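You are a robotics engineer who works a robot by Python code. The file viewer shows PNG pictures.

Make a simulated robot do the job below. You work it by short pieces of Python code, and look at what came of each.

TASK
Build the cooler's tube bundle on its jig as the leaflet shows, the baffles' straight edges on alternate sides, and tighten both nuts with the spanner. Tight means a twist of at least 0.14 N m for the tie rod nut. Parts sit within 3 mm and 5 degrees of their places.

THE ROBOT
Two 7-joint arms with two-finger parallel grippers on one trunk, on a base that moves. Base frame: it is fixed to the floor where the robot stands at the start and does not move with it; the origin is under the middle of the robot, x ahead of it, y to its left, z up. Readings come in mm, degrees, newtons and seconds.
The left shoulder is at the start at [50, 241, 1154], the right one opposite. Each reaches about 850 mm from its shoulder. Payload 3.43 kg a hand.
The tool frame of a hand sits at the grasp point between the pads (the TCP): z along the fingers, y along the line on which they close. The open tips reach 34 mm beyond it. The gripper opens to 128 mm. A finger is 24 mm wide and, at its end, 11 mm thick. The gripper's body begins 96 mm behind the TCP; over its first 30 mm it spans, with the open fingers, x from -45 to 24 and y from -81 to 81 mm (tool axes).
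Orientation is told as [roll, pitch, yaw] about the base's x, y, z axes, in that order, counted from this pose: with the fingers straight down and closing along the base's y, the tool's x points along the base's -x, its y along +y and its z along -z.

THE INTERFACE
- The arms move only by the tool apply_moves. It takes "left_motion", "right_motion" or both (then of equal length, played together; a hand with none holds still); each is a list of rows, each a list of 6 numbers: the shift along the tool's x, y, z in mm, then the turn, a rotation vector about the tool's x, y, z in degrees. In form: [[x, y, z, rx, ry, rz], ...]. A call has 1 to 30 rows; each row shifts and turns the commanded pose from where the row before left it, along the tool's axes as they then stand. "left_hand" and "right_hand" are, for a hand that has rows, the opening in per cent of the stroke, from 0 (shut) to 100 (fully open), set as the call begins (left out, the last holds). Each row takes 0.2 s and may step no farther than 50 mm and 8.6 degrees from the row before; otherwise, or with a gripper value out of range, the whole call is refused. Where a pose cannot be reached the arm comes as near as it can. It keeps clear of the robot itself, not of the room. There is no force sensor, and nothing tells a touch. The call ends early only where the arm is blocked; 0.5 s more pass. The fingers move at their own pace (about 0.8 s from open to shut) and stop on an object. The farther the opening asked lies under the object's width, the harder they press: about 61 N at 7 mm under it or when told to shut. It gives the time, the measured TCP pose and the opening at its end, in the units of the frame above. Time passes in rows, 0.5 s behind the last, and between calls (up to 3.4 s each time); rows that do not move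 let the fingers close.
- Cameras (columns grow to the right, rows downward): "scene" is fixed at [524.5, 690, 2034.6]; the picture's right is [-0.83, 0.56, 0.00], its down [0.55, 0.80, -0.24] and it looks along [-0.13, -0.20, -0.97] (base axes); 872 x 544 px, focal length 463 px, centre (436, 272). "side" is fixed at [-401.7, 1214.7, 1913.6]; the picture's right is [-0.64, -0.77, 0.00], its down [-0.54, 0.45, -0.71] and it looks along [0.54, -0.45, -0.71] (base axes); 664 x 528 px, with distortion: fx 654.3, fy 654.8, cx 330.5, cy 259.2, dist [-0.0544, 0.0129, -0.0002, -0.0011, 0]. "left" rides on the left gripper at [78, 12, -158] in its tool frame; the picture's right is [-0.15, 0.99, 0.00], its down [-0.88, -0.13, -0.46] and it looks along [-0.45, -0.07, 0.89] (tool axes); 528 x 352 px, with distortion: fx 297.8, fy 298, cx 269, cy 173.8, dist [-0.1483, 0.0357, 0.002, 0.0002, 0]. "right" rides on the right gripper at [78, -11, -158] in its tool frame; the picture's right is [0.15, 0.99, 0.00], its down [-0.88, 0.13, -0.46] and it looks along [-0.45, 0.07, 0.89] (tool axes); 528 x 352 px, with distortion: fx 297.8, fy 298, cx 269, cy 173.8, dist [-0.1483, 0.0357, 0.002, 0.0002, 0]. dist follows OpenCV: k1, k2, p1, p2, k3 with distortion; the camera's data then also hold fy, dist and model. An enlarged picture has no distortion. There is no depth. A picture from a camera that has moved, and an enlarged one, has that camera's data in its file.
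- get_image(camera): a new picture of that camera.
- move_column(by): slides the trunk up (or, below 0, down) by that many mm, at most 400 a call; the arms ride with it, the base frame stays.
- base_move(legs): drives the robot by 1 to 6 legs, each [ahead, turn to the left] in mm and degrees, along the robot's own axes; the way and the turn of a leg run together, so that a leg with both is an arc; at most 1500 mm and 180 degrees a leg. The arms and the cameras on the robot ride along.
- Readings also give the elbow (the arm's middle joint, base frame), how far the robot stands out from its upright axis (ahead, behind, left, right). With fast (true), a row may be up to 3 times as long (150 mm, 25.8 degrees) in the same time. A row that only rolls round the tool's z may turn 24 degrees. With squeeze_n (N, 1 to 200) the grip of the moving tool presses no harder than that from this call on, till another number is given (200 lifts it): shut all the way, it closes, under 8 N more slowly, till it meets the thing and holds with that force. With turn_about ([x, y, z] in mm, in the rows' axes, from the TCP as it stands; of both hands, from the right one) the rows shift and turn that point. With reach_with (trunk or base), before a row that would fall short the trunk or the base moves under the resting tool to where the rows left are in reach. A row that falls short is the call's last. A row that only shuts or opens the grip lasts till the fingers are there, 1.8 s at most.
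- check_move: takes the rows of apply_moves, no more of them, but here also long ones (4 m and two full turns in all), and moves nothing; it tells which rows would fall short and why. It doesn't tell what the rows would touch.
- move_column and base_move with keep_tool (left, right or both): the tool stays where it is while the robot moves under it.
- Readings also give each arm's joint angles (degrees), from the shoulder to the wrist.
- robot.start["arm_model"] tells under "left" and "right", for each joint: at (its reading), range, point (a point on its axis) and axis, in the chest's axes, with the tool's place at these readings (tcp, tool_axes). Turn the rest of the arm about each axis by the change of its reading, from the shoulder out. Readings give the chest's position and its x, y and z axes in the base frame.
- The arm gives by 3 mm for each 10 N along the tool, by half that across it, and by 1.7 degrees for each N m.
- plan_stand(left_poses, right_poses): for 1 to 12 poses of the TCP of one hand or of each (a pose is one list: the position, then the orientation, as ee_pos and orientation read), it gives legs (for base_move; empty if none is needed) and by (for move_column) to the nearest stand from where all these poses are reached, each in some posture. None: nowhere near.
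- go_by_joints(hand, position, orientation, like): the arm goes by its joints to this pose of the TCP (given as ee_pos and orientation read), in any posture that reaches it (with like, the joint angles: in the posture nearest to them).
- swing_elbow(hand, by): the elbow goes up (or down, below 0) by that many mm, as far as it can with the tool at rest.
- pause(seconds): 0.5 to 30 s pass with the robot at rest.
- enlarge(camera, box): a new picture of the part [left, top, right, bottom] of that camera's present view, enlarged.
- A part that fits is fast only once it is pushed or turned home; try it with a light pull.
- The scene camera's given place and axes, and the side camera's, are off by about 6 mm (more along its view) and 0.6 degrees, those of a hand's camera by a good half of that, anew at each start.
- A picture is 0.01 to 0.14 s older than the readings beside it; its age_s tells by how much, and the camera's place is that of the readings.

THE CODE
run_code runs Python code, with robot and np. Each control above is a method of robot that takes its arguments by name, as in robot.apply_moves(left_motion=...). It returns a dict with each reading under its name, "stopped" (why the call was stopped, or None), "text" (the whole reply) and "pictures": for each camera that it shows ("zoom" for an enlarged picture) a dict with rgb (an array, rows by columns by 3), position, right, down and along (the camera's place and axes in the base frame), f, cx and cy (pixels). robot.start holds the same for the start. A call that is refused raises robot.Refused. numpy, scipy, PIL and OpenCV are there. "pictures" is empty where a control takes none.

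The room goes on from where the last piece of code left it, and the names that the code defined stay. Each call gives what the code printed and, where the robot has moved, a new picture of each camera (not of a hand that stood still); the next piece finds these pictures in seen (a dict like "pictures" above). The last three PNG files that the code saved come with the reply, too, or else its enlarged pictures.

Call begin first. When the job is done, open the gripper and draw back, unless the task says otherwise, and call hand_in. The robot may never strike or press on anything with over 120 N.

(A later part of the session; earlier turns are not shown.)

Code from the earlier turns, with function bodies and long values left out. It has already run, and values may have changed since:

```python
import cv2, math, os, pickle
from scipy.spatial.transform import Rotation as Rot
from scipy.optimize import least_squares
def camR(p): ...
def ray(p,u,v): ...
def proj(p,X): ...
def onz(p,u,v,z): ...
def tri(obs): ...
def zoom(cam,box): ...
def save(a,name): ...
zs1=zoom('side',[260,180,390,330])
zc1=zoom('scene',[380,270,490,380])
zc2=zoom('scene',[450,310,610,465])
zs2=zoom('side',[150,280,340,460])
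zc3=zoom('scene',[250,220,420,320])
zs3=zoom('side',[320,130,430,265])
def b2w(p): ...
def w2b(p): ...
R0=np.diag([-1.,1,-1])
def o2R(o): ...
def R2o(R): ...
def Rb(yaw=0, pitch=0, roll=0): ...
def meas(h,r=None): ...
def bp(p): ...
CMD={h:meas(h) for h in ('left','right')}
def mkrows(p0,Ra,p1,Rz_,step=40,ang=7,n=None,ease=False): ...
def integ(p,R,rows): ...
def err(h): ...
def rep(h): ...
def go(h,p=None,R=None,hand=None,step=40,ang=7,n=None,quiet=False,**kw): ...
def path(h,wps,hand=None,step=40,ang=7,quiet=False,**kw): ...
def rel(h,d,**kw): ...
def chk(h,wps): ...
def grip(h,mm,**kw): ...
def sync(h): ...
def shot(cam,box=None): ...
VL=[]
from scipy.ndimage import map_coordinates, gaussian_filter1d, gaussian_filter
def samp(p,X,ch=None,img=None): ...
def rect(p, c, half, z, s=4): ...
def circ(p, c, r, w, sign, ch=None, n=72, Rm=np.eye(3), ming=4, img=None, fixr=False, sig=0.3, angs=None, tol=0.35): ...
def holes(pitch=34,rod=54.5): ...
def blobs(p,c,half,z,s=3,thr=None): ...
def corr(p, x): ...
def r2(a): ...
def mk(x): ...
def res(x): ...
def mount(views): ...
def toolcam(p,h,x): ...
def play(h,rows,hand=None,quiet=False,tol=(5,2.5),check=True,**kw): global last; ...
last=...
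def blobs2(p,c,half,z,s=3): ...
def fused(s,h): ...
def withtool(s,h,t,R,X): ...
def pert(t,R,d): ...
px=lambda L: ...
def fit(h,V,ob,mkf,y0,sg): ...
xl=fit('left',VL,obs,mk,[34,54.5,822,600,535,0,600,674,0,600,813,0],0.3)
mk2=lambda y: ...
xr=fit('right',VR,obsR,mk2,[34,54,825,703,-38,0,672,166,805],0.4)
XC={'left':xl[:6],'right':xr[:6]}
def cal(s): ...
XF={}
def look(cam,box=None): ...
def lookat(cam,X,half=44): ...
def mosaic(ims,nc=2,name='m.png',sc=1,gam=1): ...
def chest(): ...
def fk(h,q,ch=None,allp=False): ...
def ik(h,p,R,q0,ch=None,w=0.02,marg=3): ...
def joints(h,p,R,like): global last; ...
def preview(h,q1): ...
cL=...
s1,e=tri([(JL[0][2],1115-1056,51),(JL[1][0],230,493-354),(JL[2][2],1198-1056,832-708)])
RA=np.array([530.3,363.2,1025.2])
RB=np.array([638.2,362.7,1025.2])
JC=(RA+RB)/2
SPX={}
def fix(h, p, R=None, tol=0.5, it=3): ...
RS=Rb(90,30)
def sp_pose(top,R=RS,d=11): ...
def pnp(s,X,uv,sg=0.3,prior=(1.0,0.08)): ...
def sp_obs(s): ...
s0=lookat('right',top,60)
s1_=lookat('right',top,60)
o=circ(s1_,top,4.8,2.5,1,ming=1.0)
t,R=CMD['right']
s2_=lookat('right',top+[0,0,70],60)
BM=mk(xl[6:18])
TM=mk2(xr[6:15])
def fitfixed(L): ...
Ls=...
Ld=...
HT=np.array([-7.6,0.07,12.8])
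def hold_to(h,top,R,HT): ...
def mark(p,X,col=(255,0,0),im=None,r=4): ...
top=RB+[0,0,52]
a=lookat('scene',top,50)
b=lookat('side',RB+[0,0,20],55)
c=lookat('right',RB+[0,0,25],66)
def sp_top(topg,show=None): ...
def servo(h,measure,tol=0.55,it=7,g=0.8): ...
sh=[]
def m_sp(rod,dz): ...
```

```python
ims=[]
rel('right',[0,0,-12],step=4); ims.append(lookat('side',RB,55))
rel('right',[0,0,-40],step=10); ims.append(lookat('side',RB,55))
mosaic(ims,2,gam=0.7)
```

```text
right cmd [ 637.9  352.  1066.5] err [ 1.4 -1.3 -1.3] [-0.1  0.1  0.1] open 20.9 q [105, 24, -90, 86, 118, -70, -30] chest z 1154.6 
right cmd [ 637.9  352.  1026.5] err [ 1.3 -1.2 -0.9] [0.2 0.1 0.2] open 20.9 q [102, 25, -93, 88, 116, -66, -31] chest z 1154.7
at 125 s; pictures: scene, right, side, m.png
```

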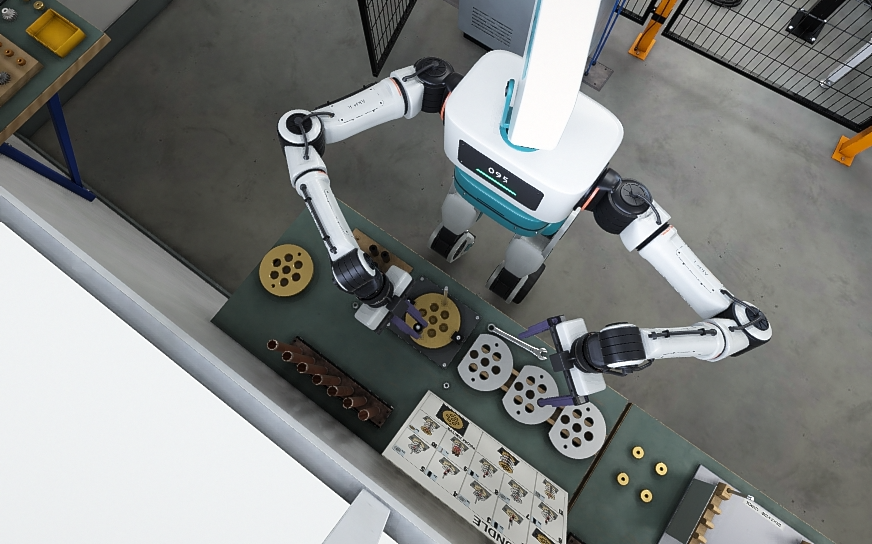

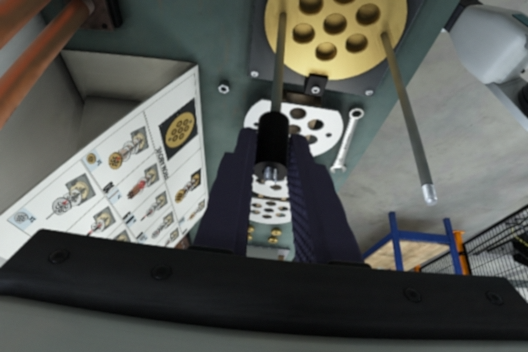

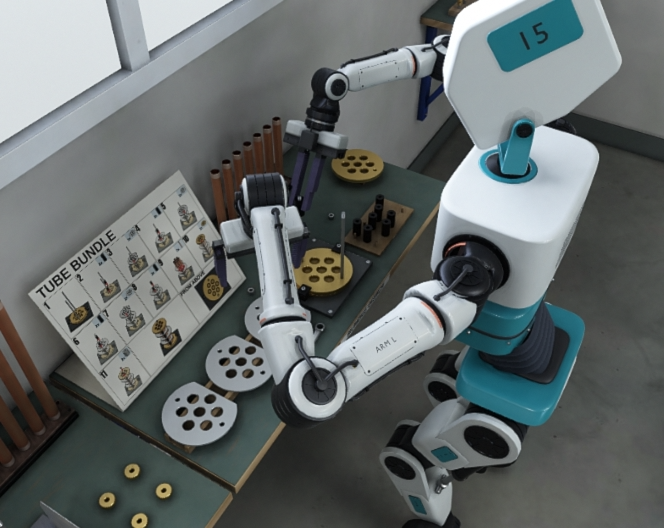

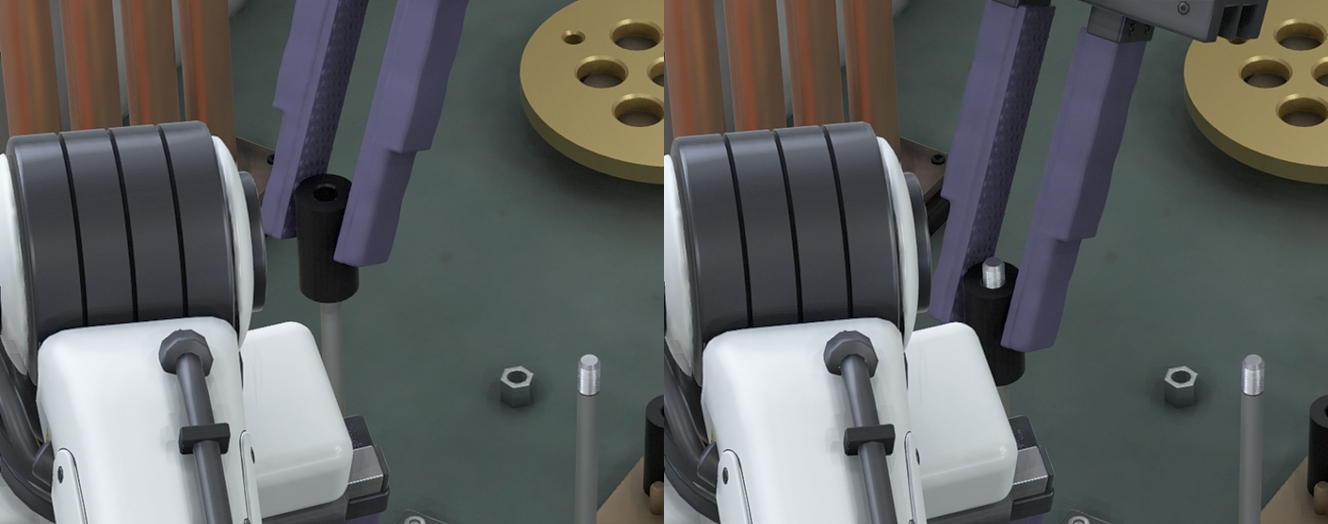

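```python
go('left',[480,720,1050],Rb(-40,20))
ims=[]
rel('right',[0,0,-100],step=20); ims.append(lookat('side',RB-[0,0,50],75))
ims.append(lookat('scene',RB,50))
mosaic(ims,2,gam=0.7)
```

```text
left cmd [ 480.  720. 1050.] err [-3.8 -2.4 -0.6] [-0.1  0.1 -0.1] open 127.9 q [93, 103, -66, 126, 111, -92, -12] chest z 1148.5 
right cmd [637.9 352.  926.5] err [ 0.9 -1.  -0.2] [ 0.1 -0.2 -0.1] open 20.9 q [94, 25, -98, 90, 109, -57, -32] chest z 1143.9
at 128 s; pictures: scene, right, left, side, m.png
```

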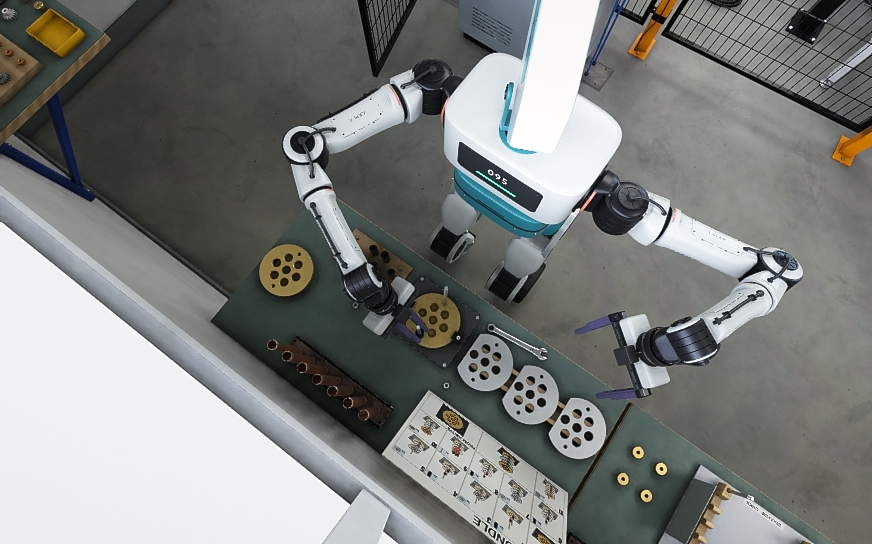

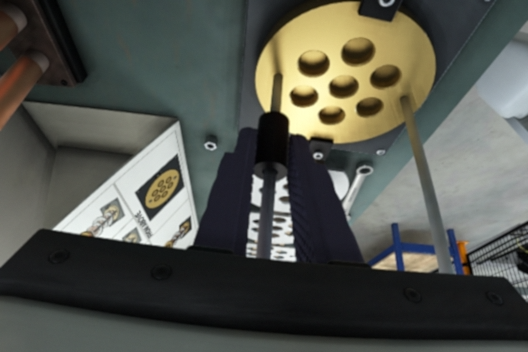

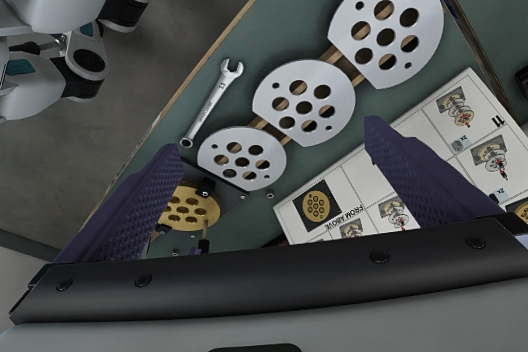

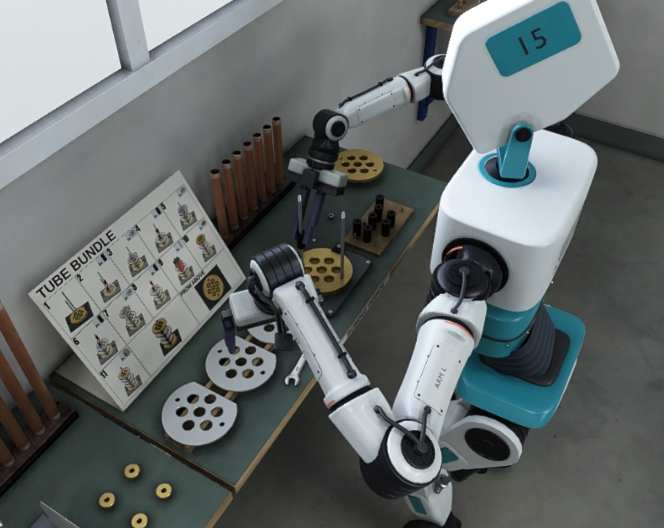

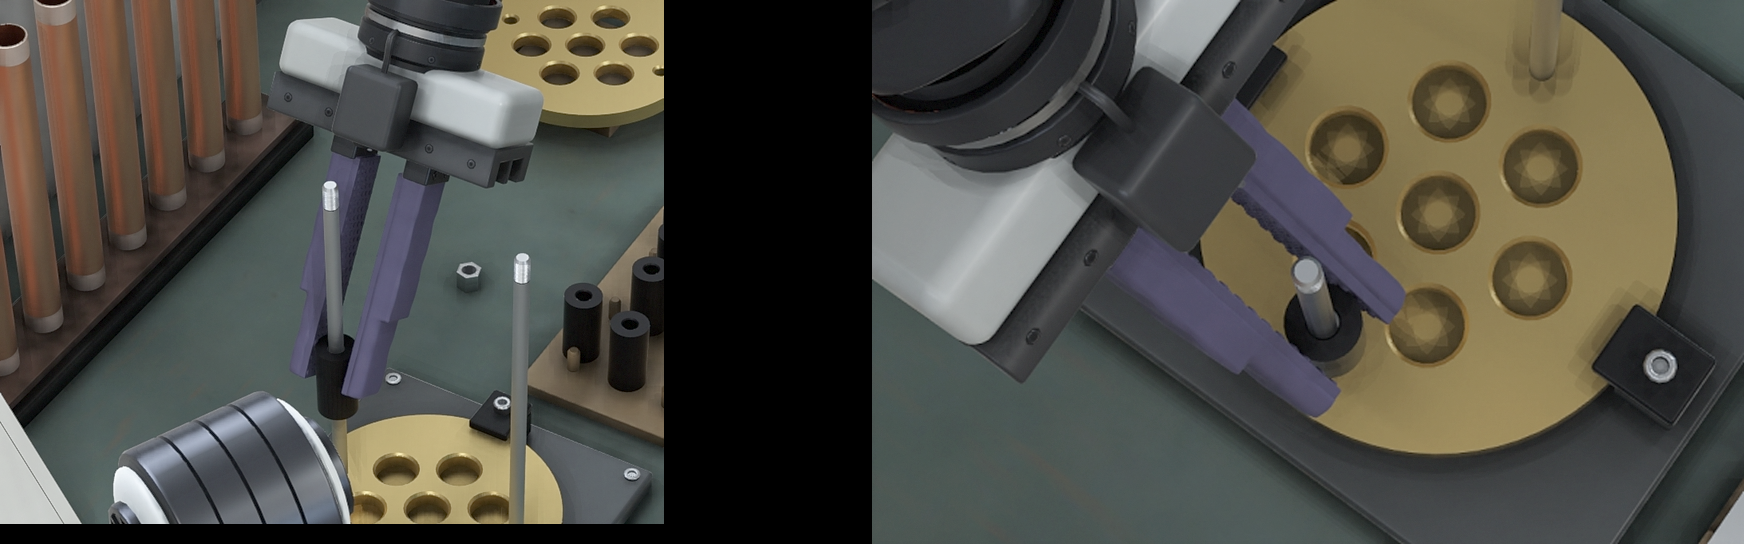

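```python
go('left',[540,880,1030],Rb(0,10))
rel('right',[0,0,-50],step=15)
grip('right',34)
a=lookat('side',[*JC[:2],880],75)
rel('right',[0,-60,30])
rel('right',[-30,-100,50])
b=lookat('side',[*JC[:2],880],75); c=lookat('scene',[*JC[:2],860],50)
o=circ(c,[*RB[:2],866],11,3,1,ch=0,fixr=True); print(o['c'],o['q'])
mosaic([a,mark(b,[[*RB[:2],866],[*RB[:2],824.5]])],2,gam=0.7)
```

```text
left cmd [ 540.  880. 1030.] err [-4.4 -2.  -1.3] [-0.5 -0.1  0. ] open 127.9 q [82, 94, -62, 97, 93, -100, 5] chest z 1149.8 
 turn about the tool's z of: [170.0, -160.0]
trunk travel left (down, up): [-324.0, 77.0]
robot x, y, heading: [29.7, 367.7, 19.1]
stands out: [549.0, 280.0, 633.0, 417.0]
chest position: [31.3, 365.1, 1149.8]
chest axes: [[0.9443, 0.3292, 0.0001], [-0.3292, 0.9443, -0.0001], [-0.0001, 0.0001, 1.0]]
Traceback (most recent call last):
  File "code34", line 2, in <module>
    go('left',[540,880,1030],Rb(0,10))
    ~~^^^^^^^^^^^^^^^^^^^^^^^^^^^^^^^^
  File "code9", line 39, in go
    return play(h,mkrows(*CMD[h],p,R,step,ang,n,ease=n is None),hand,quiet,**kw)
  File "code17", line 16, in play
    rep(h); print(last['text'][-300:]); CMD[h]=meas(h); raise RuntimeError('stopped/off: '+str(last['stopped']))
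                                                        ^^^^^^^^^^^^^^^^^^^^^^^^^^^^^^^^^^^^^^^^^^^^^^^^^^^^^^^^
RuntimeError: stopped/off: None
at 130 s; pictures: scene, left, side
```

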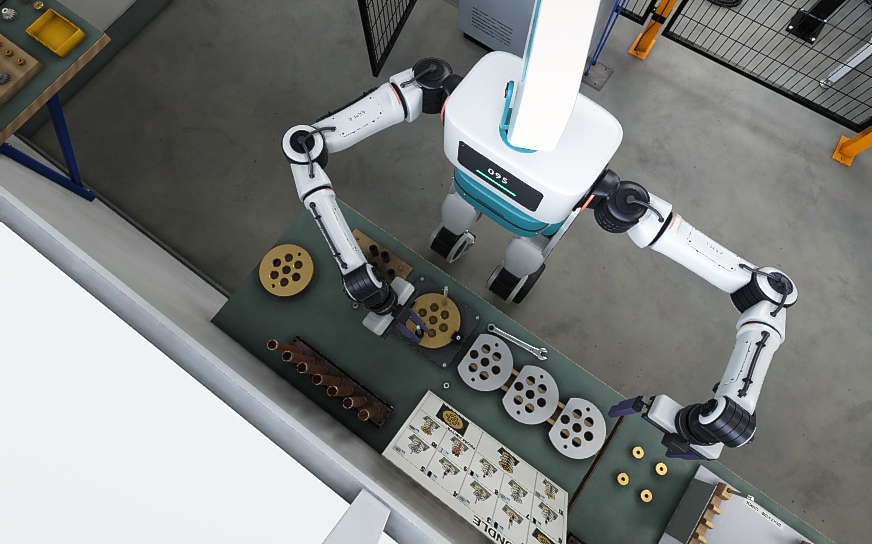

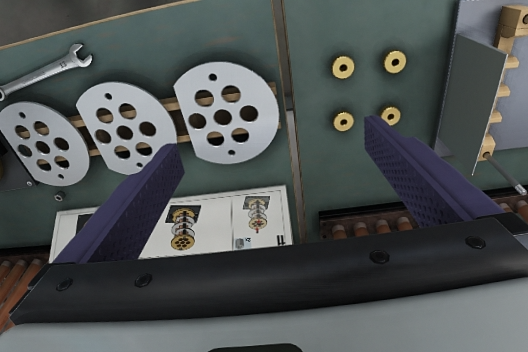

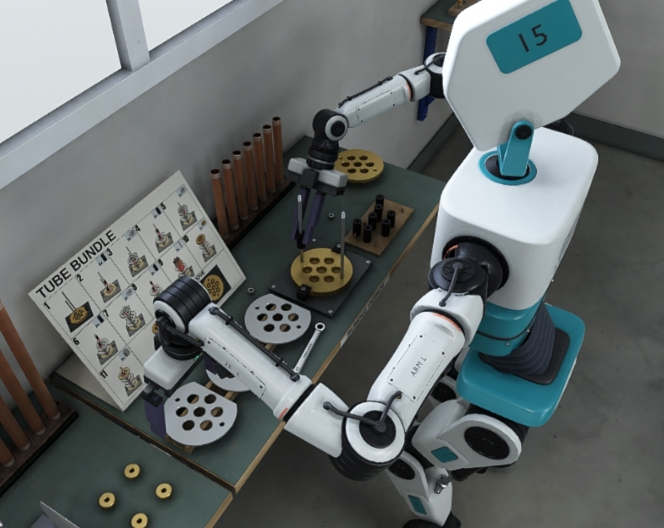

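```python
def fuse(h,g=0.5):
    t,R=meas(h); p,S=CMD[h]
    CMD[h]=(p+g*(t-p),Rot.from_rotvec(g*Rot.from_matrix(R@S.T).as_rotvec()).as_matrix()@S)
def fly(h,wps,**kw):
    kw.setdefault('tol',(8,2.5)); path(h,wps,**kw); fuse(h)
rel('right',[0,0,-50],step=15)
grip('right',34)
a=lookat('side',[*JC[:2],880],75)
rel('right',[0,-60,30])
rel('right',[-30,-100,50])
b=lookat('side',[*JC[:2],880],75); c=lookat('scene',[*JC[:2],860],50)
o=circ(c,[*RB[:2],866],11,3,1,ch=0,fixr=True); print(o['c'],o['q'])
mosaic([a,mark(b,[[*RB[:2],866],[*RB[:2],824.5]])],2,gam=0.7)
```

```text
right cmd [637.9 352.  876.5] err [ 0.4 -1.7  0.8] [ 0.2 -0.1  0. ] open 20.9 q [89, 24, -101, 88, 106, -52, -34] chest z 1149.9 
right cmd [637.9 352.  876.5] err [ 0.9 -3.   0.1] [-0.3 -0.3  0.1] open 33.7 q [89, 24, -101, 88, 105, -52, -33] chest z 1149.8 
right cmd [637.9 292.  906.5] err [ 0.9  0.3 -1.4] [-0.2 -0.4  0.2] open 33.7 q [92, 34, -100, 94, 109, -56, -38] chest z 1150.6 
right cmd [607.9 192.  956.5] err [ 2.  -0.9 -2.3] [-0.3 -0.4  0.1] open 33.7 q [96, 52, -96, 104, 113, -65, -44] chest z 1151.7 
[638.07 361.98 866.  ] 0.875
at 134 s; pictures: scene, right, side, m.png
```

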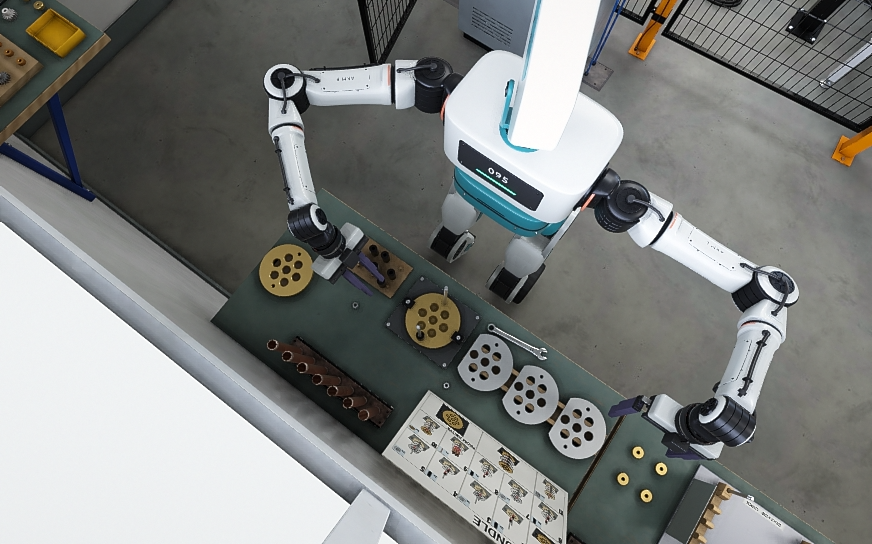

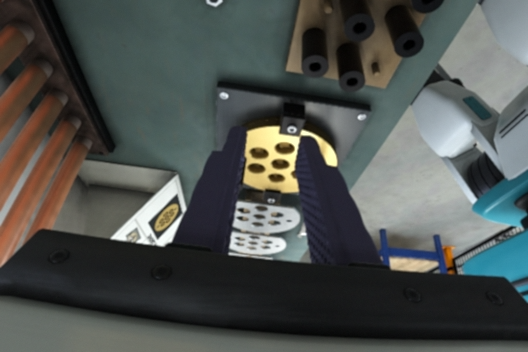

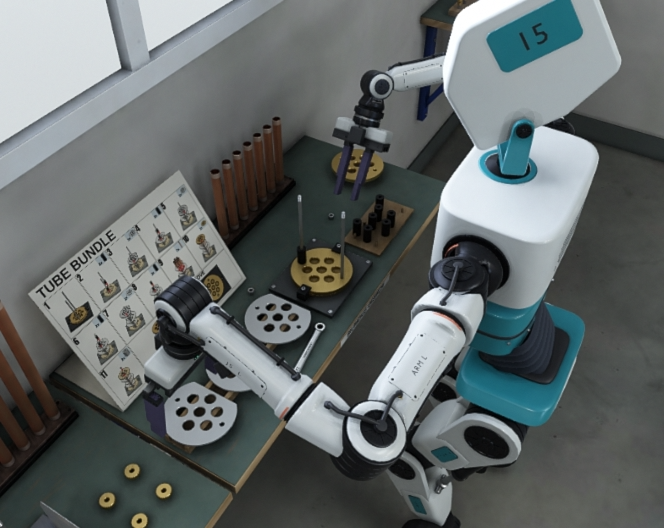

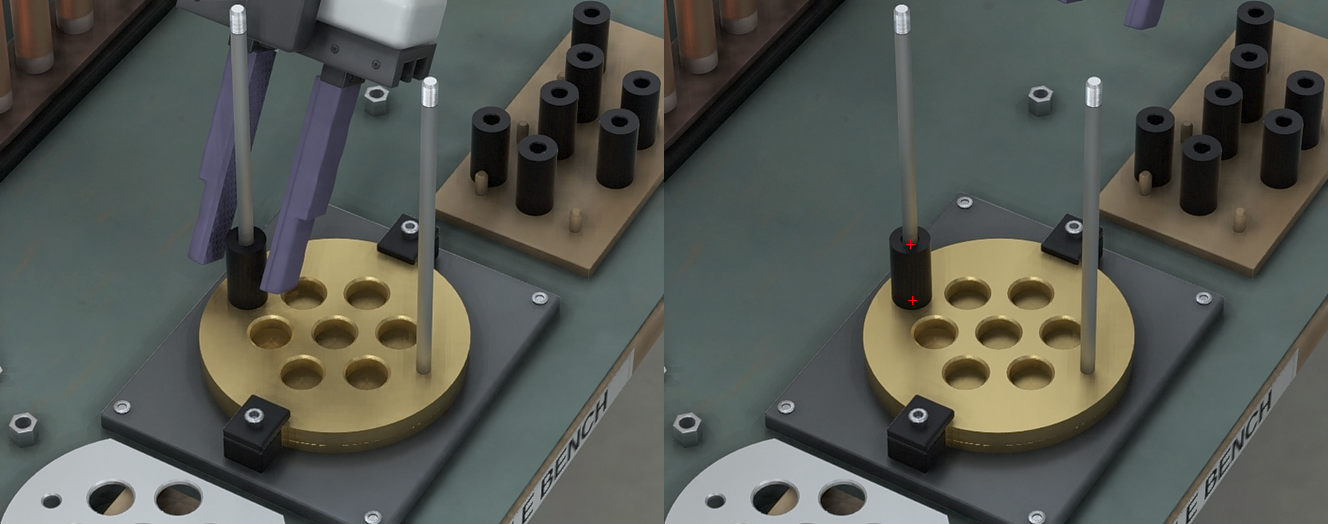

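```python
def sp_pick(k,op=31):
    global HT
    top=SPX[k].copy(); top[2]=850
    pre=sp_pose(top)+[0,0,45]
    fly('right',[(pre+[0,0,40],RS),(pre,RS)],hand=op/1.28,quiet=True)
    s=lookat('right',top,60); o=circ(s,top,4.9,3,1,ming=1.0); assert o['q']>0.5,o
    t,R=s['T']; d=(o['c']-t)-(top-pre)
    print('hover offset',d)
    assert np.linalg.norm(d)<5
    go('right',CMD['right'][0]+d+[0,0,-45],RS,step=15,quiet=True)
    grip('right',0,squeeze_n=30)
    assert 19.5<last['right_opening']<22.5
    s=lookat('right',top,60); o=circ(s,top,4.9,3,1,ming=1.0); t,R=s['T']; HT=R.T@(o['c']-t); print('HT',HT,o['q'])
    rel('right',[0,0,70],step=20,quiet=True)
def sp_over(rod):
    global sh; sh=[]
    p=CMD['right'][0]
    fly('right',[([p[0],p[1],1100],RS),(hold_to('right',rod+[0,0,58],RS,HT),RS)],step=35,quiet=True)
    go('right',hold_to('right',rod+[0,0,46],RS,HT),RS,n=1,quiet=True)
    return servo('right',m_sp(rod,45))
def sp_down(rod,ztop):
    rel('right',[0,0,-12],step=4,quiet=True)
    e,_=err('right'); print('enter',e); assert e[2]<2.5
    rel('right',[0,0,-15],step=8,quiet=True)
    e,_=err('right'); print('enter',e); assert e[2]<2.5
    t,R=fused(shot('right'),'right'); zt=(t+R@HT)[2]
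    rel('right',[0,0,ztop+0.8-zt],step=20)
    grip('right',34,quiet=True)
    path('right',[(CMD['right'][0]+[0,-60,30],None),(CMD['right'][0]+[0,-150,60],None)],quiet=True); fuse('right')
sp_pick('s8'); ok=sp_over(RA); print(ok)
mosaic(sh,3,sc=2)
```

```text
hover offset [-1.53  1.29  0.58]
right cmd [573.5  69.6 858. ] err [1.  0.7 0.4] [ 0.   0.1 -0. ] open 20.6 q [87, 70, -102, 104, 113, -61, -67] chest z 1152.7 
HT [-4.71  0.07 13.35] 0.9444444444444444
   q 0.69 [0.17 0.1 ]  servo 0 [0.77 1.17]
   q 0.71 [0.17 0.09]  servo 1 [0.09 0.51]
True
at 144 s; pictures: scene, right, side, m.png
```

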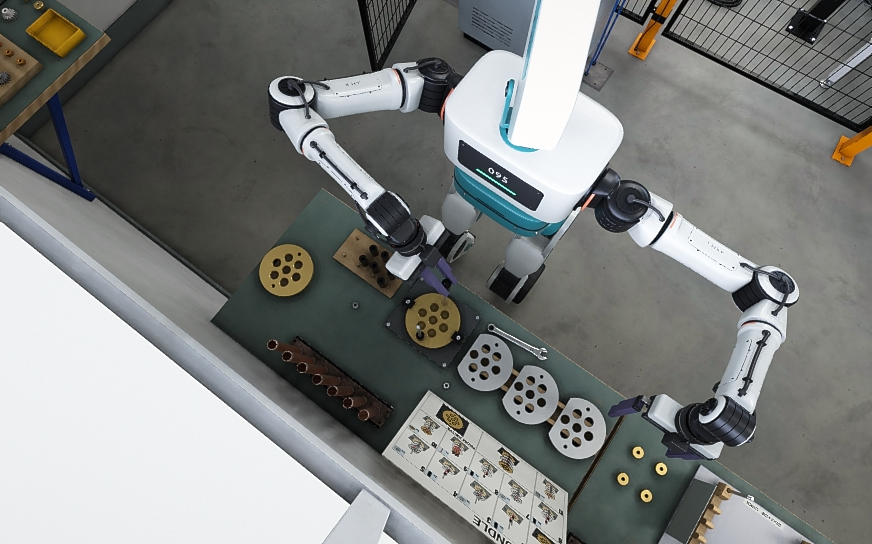

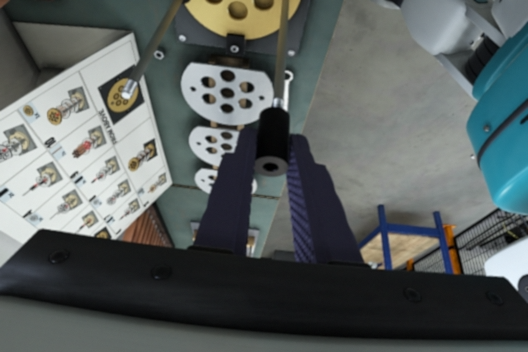

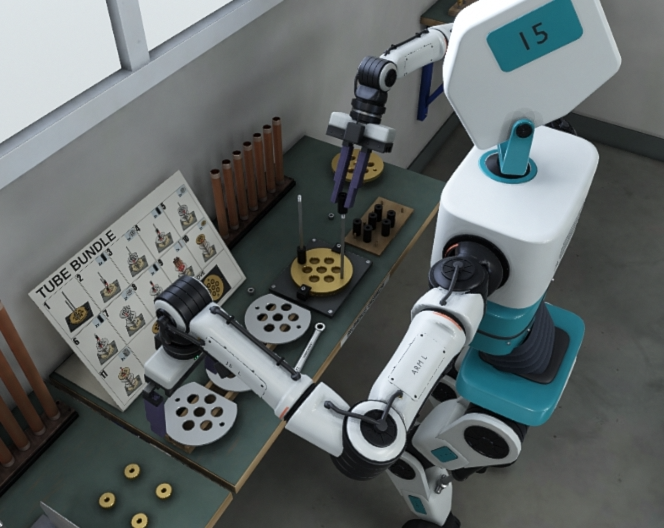

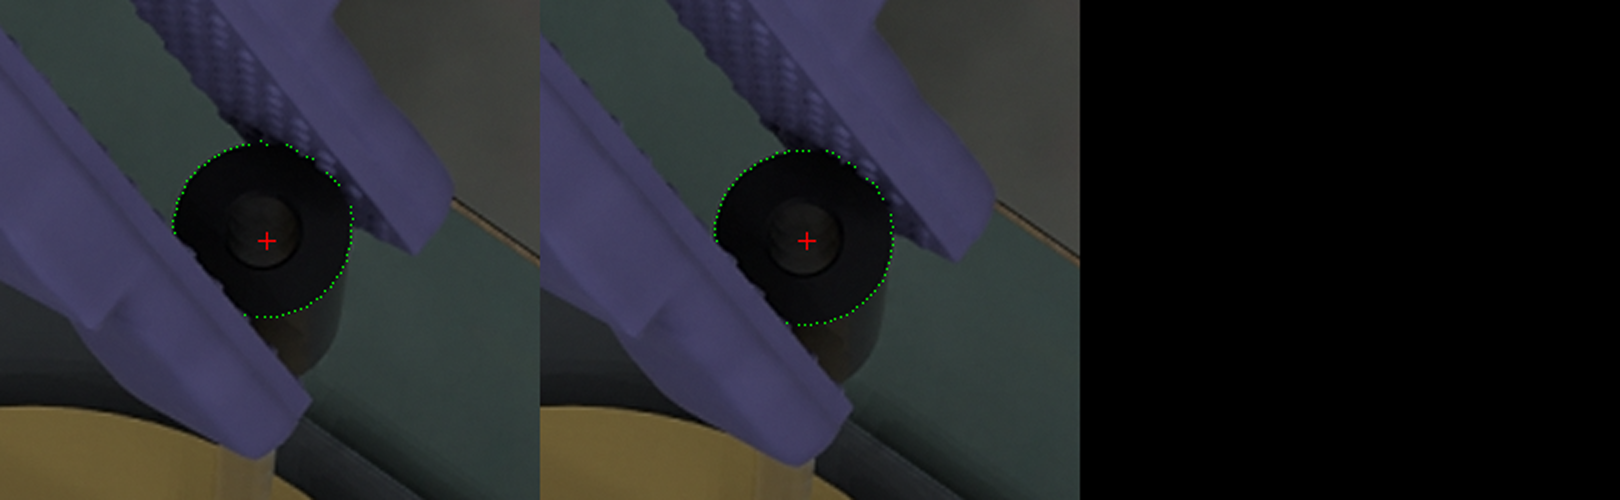

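```python
sp_down(RA,869)
fly('right',[([500,100,1000],RS)])
fly('left',[([595,560,930],Rb(0))],hand=100)
s=look('left',[130,0,400,200])
b=lookat('side',[*JC[:2],880],75)
def fit_baffle(s,c,z,Rm=np.eye(3),flip=1):
    # rim circle + straight edge on plane z
    o=circ(s,[*c,z],72.5,5,-1,ch=2,angs=np.arange(-35,215,3)+(180 if flip<0 else 0),ming=8)
    o=circ(s,o['c'],o['r'],1.5,-1,ch=2,angs=np.arange(-35,215,3)+(180 if flip<0 else 0),ming=8)
    uu=np.arange(-42,43,3.); vv=np.arange(45,57,0.1)
    X=o['c']+np.stack(np.broadcast_arrays(uu[:,None],-flip*vv[None,:],0.),-1)
    I=np.nan_to_num(samp(s,X,2)); G=-gaussian_filter1d(I,3,axis=1,order=1,mode='nearest'); d=vv[G.argmax(1)]; ok=G.max(1)>0.8
    x=least_squares(lambda x:(x[0]+x[1]*uu-d)[ok],[51,0],loss='cauchy',f_scale=0.2).x
    return o,x
o,x=fit_baffle(s,BM[0][:2],824.5); print(o['c'],o['r'],o['q'],x,'width',o['r']+x[0])
for i in (0,2,6,7,8,10):
    q=cal(VL[i][1])
    for j in (0,9):
        try:
            o,x=fit_baffle(q,BM[j][:2],824.5); print(i,j,o['c'],round(o['r'],2),round(o['q'],2),x,'width',round(o['r']+x[0],2))
        except Exception as ex: pass
mosaic([b,s],2)
```

```text
enter [-0.11 -1.17 -0.81]
enter [-0.46 -1.26 -0.51]
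right cmd [531.  353.4 879.1] err [ 0.8  0.5 -0.7] [-0.  -0.1 -0.1] open 20.6 q [96, 29, -109, 114, 93, -43, -9] chest z 1149.1 
right cmd [ 500.  100. 1000.] err [2.  1.9 0.7] [ 0.1 -0.  -0.1] open 34.7 q [107, 78, -97, 124, 120, -75, -48] chest z 1151.3 
left cmd [595. 560. 930.] err [ 0.3  2.5 -1.1] [ 0.6 -0.1  0.1] open 127.9 q [78, 51, -72, 109, 85, -101, 58] chest z 1147.5 
[594.71 535.83 824.5 ] 72.10423422277552 1.0 [50.19  0.01] width 122.29596254471517
0 0 [594.69 534.69 824.5 ] 72.3 0.96 [50.41  0.01] width 122.72
0 9 [595.49 673.15 824.5 ] 72.32 0.88 [50.25  0.01] width 122.57
2 0 [594.23 535.42 824.5 ] 72.04 0.89 [50.08  0.01] width 122.12
2 9 [595.11 673.33 824.5 ] 71.99 0.5 [49.97  0.01] width 121.97
6 0 [594.6 535.4 824.5] 72.07 0.65 [51.  0.] width 123.07
6 9 [595.18 673.45 824.5 ] 72.07 1.0 [50.08  0.  ] width 122.15
7 0 [594.83 534.89 824.5 ] 72.18 0.75 [50.21  0.01] width 122.4
7 9 [595.71 673.29 824.5 ] 72.25 0.38 [50.2   0.01] width 122.46
8 0 [595.78 534.89 824.5 ] 72.63 0.44 [51.  0.] width 123.63
8 9 [596.44 673.73 824.5 ] 72.12 0.8 [50.18  0.01] width 122.3
10 0 [595.39 535.06 824.5 ] 72.14 0.98 [50.31  0.01] width 122.45
10 9 [596.23 673.22 824.5 ] 72.25 0.87 [50.18  0.01] width 122.43
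at 154 s; pictures: scene, right, left, side, m.png
```

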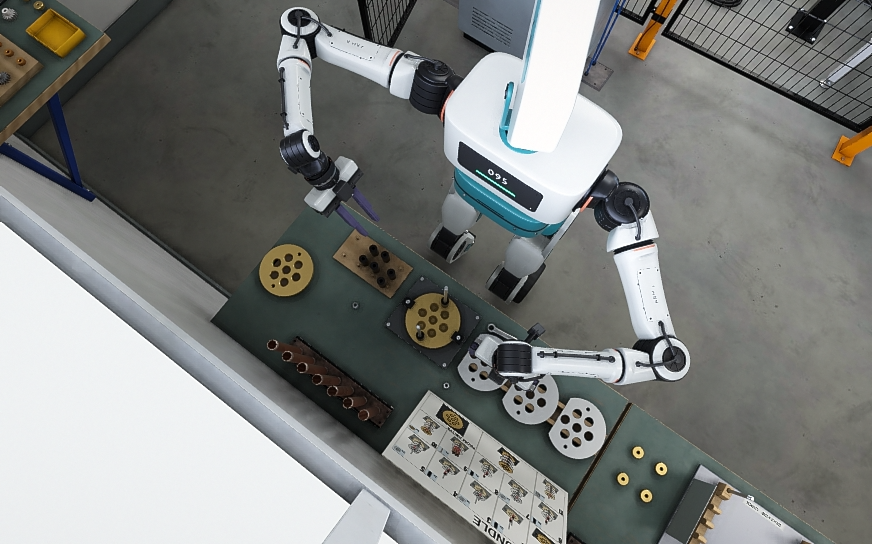

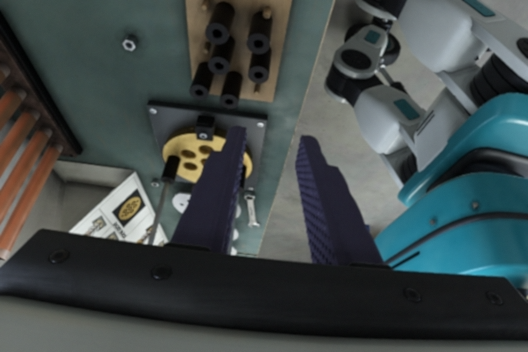

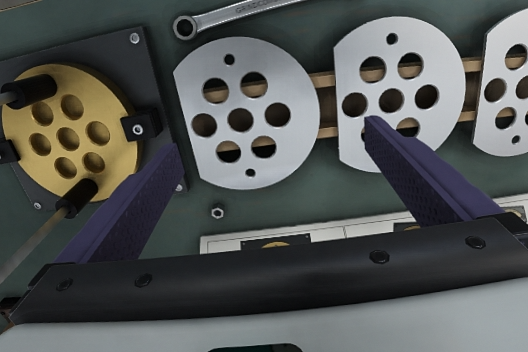

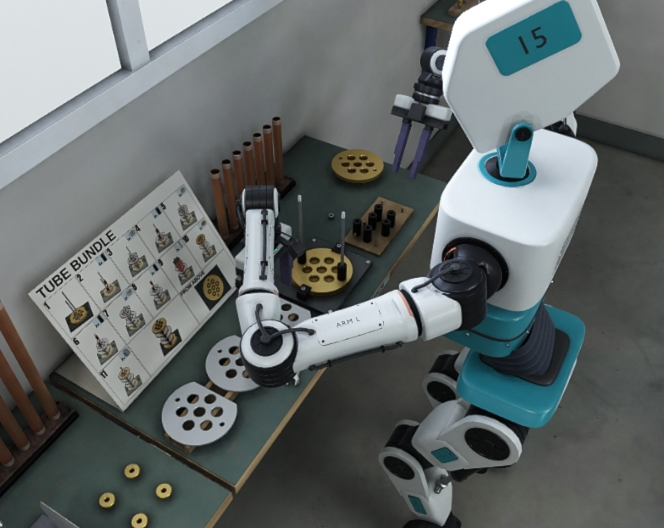

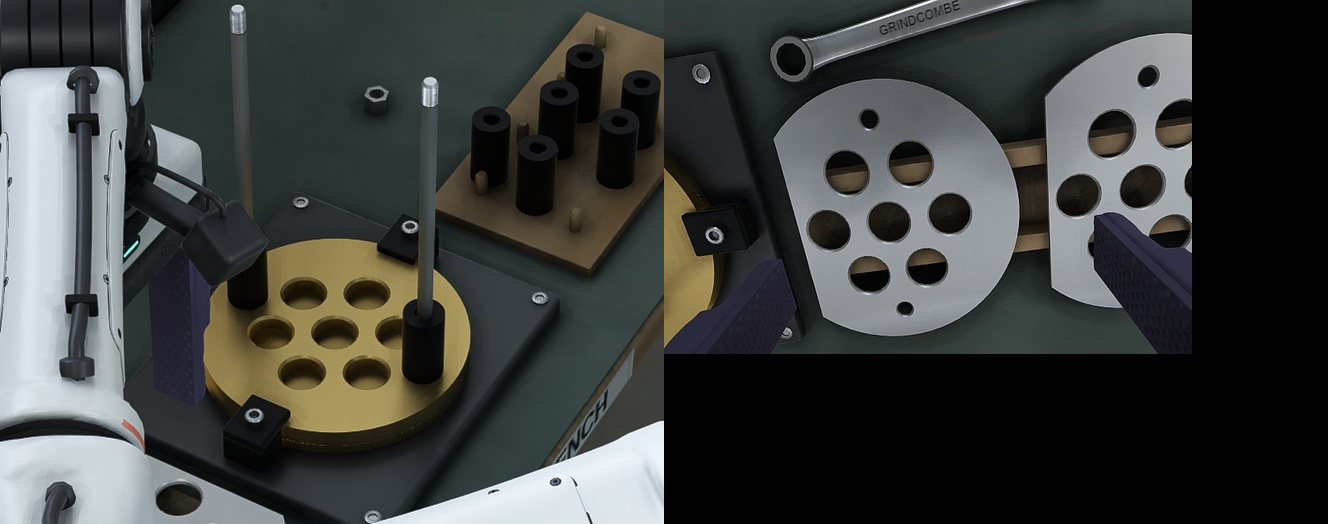

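```python
def tool_view(s):
    # the picture with its camera expressed in the tool frame, z flipped so that 'up' is +z (x=-tool x, y=tool y)
    h=s['cam']; return withtool(s,h,np.zeros(3),R0,XC[h])
def baffle_in_tool(zt,flip=1,guess=(2,-11),h='left'):
    s=look(h,[130,40,410,250]); q=tool_view(s)
    o,x=fit_baffle(q,[guess[0],guess[1]*flip],-zt,flip=flip)
    return o,x,s,q
def baf_hover(c,yaw=0,flip=1,op=126.5):
    R=Rb(yaw); Rz=R@R0
    tgt=np.array([c[0],c[1],824.5+24])-Rz@np.array([2,-11*flip,0])
    fly('left',[(tgt+[0,0,60],R),(tgt+[0,0,18],R)],hand=op/1.28)
    def m():
        t,_=fused(shot('left'),'left'); zt=t[2]-824.5
        o,x,s,q=baffle_in_tool(zt,flip)
        sh.append(mark(q,o['pts'],(0,255,0),r=0))
        print('   r',round(o['r'],2),round(o['q'],2),x,round(zt,1),end='')
        return (Rz@(o['c']-[2,-11*flip,0]))[:2]
    return servo('left',m,tol=0.7)
sh=[]
print(baf_hover(BM[0]))
mosaic(sh[-2:],2,sc=1.5)
```

```text
left cmd [592.3 546.5 866.5] err [ 1.  -0.5  0.4] [0.2 0.3 0.1] open 127.9 q [72, 49, -76, 108, 79, -94, 58] chest z 1151.1 
   r 72.68 1.0 [50.36  0.01] 42.0  servo 0 [0.2  0.34]
True
at 155 s; pictures: scene, left, side, m.png
```

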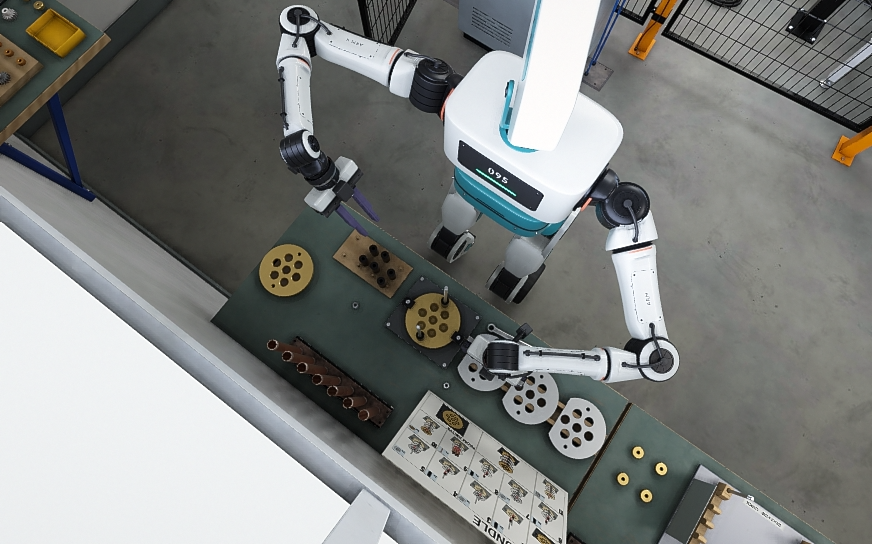

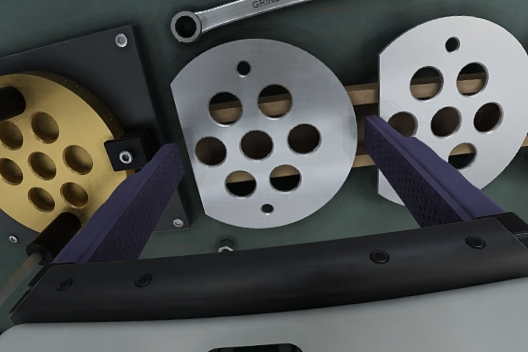

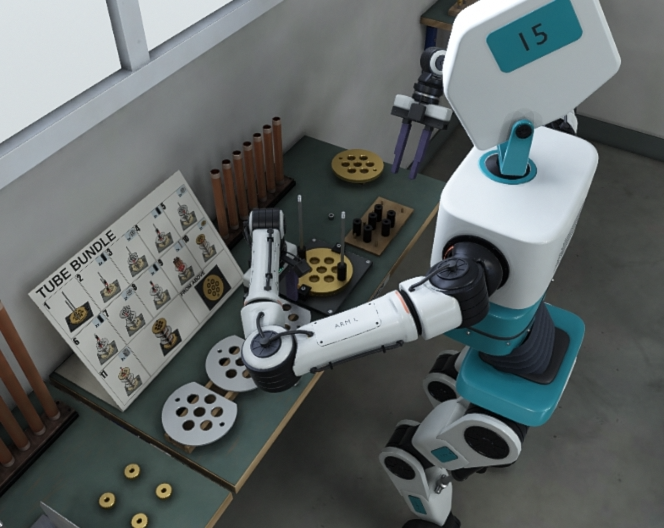

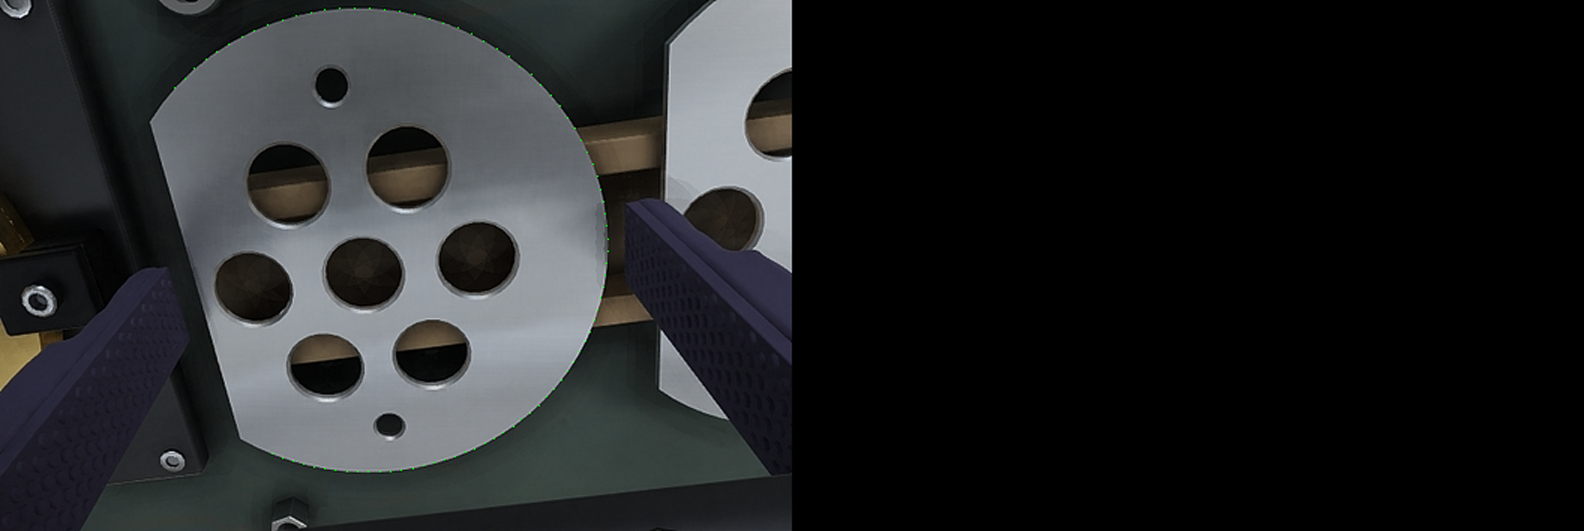

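```python
grip('left',119,quiet=True); grip('left',126.7)
go('left',CMD['left'][0]+[0,0,-17],Rb(-0.35),step=6)
s=look('left',[130,40,410,250])
ims=[s]
mosaic(ims,1,sc=2)
```

```text
left cmd [592.8 546.3 866.7] err [ 1.6 -0.  -0.6] [0.1 0.2 0. ] open 126.8 q [72, 49, -76, 108, 79, -94, 59] chest z 1151.1 
left cmd [592.8 546.3 849.7] err [ 1.   0.3 -2.4] [-0.2  0.1 -0. ] open 126.8 q [70, 49, -77, 108, 77, -92, 57] chest z 1151.1
at 158 s; pictures: scene, left, side, m.png
```

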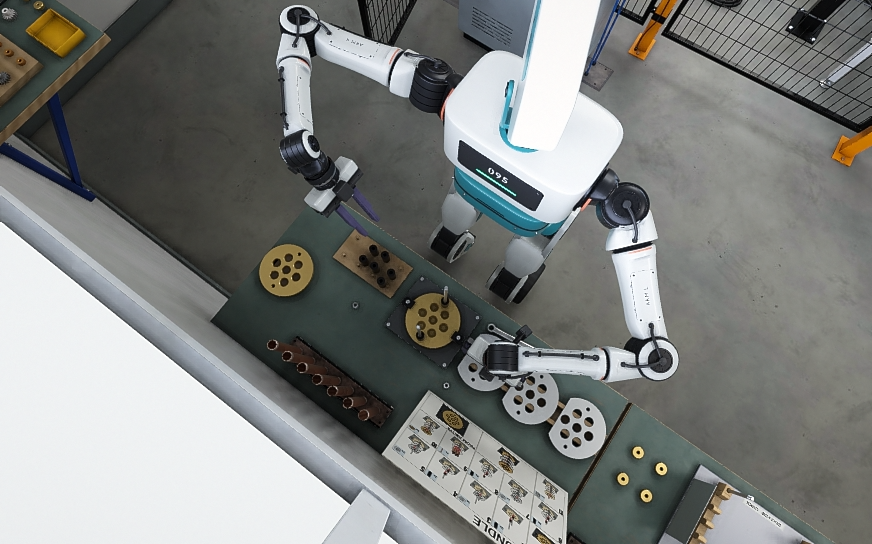

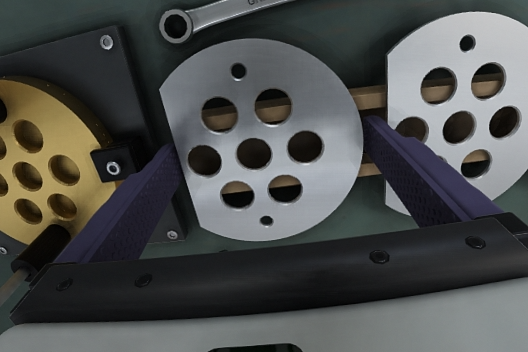

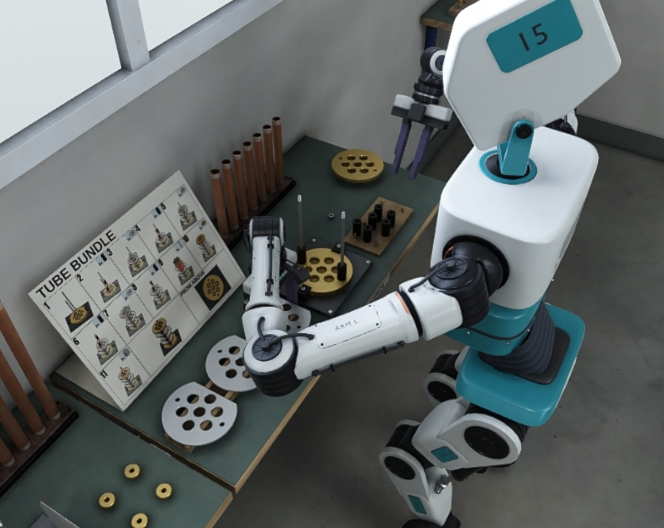

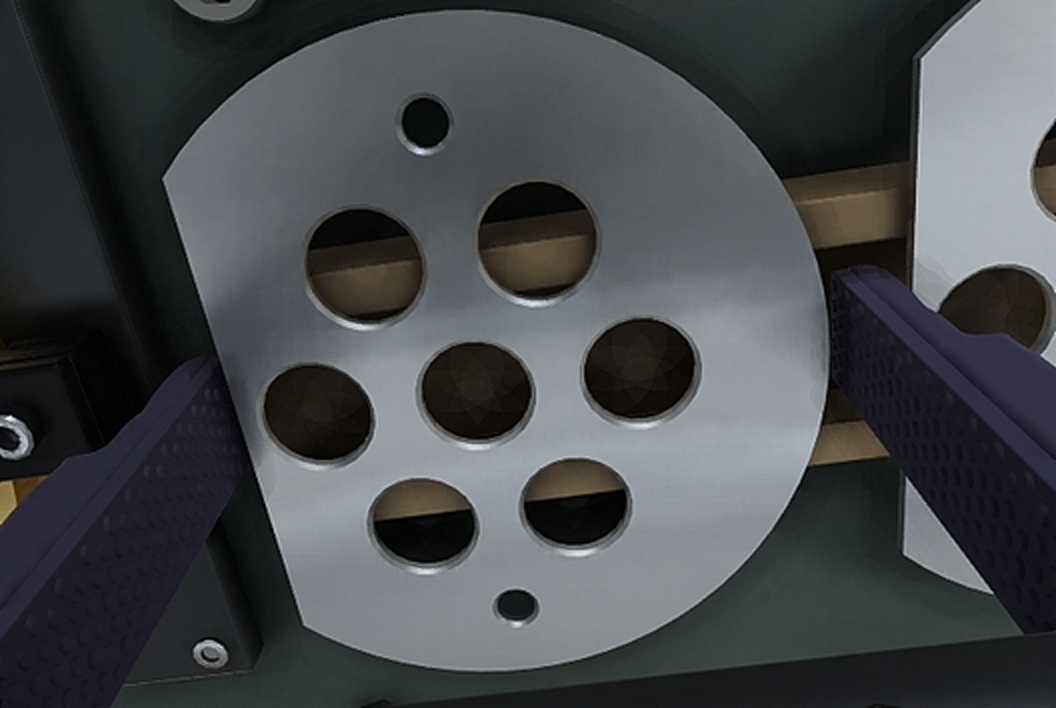

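```python
def baf_pose(flip=1,zt=23,h='left'):
    # 6-dof pose of the held baffle in the 'tool view' frame from rim + flat edge points
    o,x,s,q=baffle_in_tool(zt,flip)
    uu=np.arange(-46,47,3.); vv=np.arange(47,54,0.1)
    X=o['c']+np.stack(np.broadcast_arrays(uu[:,None],-flip*vv[None,:],0.),-1)
    I=np.nan_to_num(samp(q,X,2)); G=-gaussian_filter1d(I,3,axis=1,order=1,mode='nearest'); k=G.argmax(1)
    E=X[np.arange(len(uu)),k][G.max(1)>0.8]
    rim=np.array([ray(q,*p)[1] for p in proj(q,o['pts'])]); fl=np.array([ray(q,*p)[1] for p in proj(q,E)]); O=q['position']
    def f(y):
        Rm=Rot.from_rotvec(np.radians(y[3:])).as_matrix(); n=Rm[:,2]
        def hit(D): return (O+D*(((y[:3]-O)@n)/(D@n))[:,None]-y[:3])@Rm
        return np.r_[np.linalg.norm(hit(rim)[:,:2],axis=1)-72.15,hit(fl)[:,1]*-flip-50.2,y[3:5]*0.1]
    S=least_squares(f,np.r_[o['c'],0,0,0],loss='cauchy',f_scale=0.2); return S.x,s,q
y0,_,_=baf_pose(); print(y0)
grip('left',0,squeeze_n=45)
y1,_,_=baf_pose(); print(y1)
rel('left',[0,0,30],step=10)
y2,s,q=baf_pose(); print(y2)
mosaic([s],1,sc=2)
```

```text
[  0.76 -11.28 -23.3    0.13  -0.11   0.17]
left cmd [592.8 546.3 849.7] err [ 0.8  0.2 -2.4] [ 0.1 -0.4 -0. ] open 121.1 q [70, 49, -77, 108, 76, -92, 58] chest z 1151.1 
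[  0.84 -10.78 -23.26  -0.06   0.26   0.1 ]
left cmd [592.8 546.3 879.7] err [1.5 0.1 1.3] [ 0.1 -0.4 -0. ] open 121.1 q [72, 49, -75, 109, 80, -95, 58] chest z 1151.1 
[  0.84 -10.78 -23.24  -0.1    0.28   0.11]
at 160 s; pictures: scene, left, side, m.png
```

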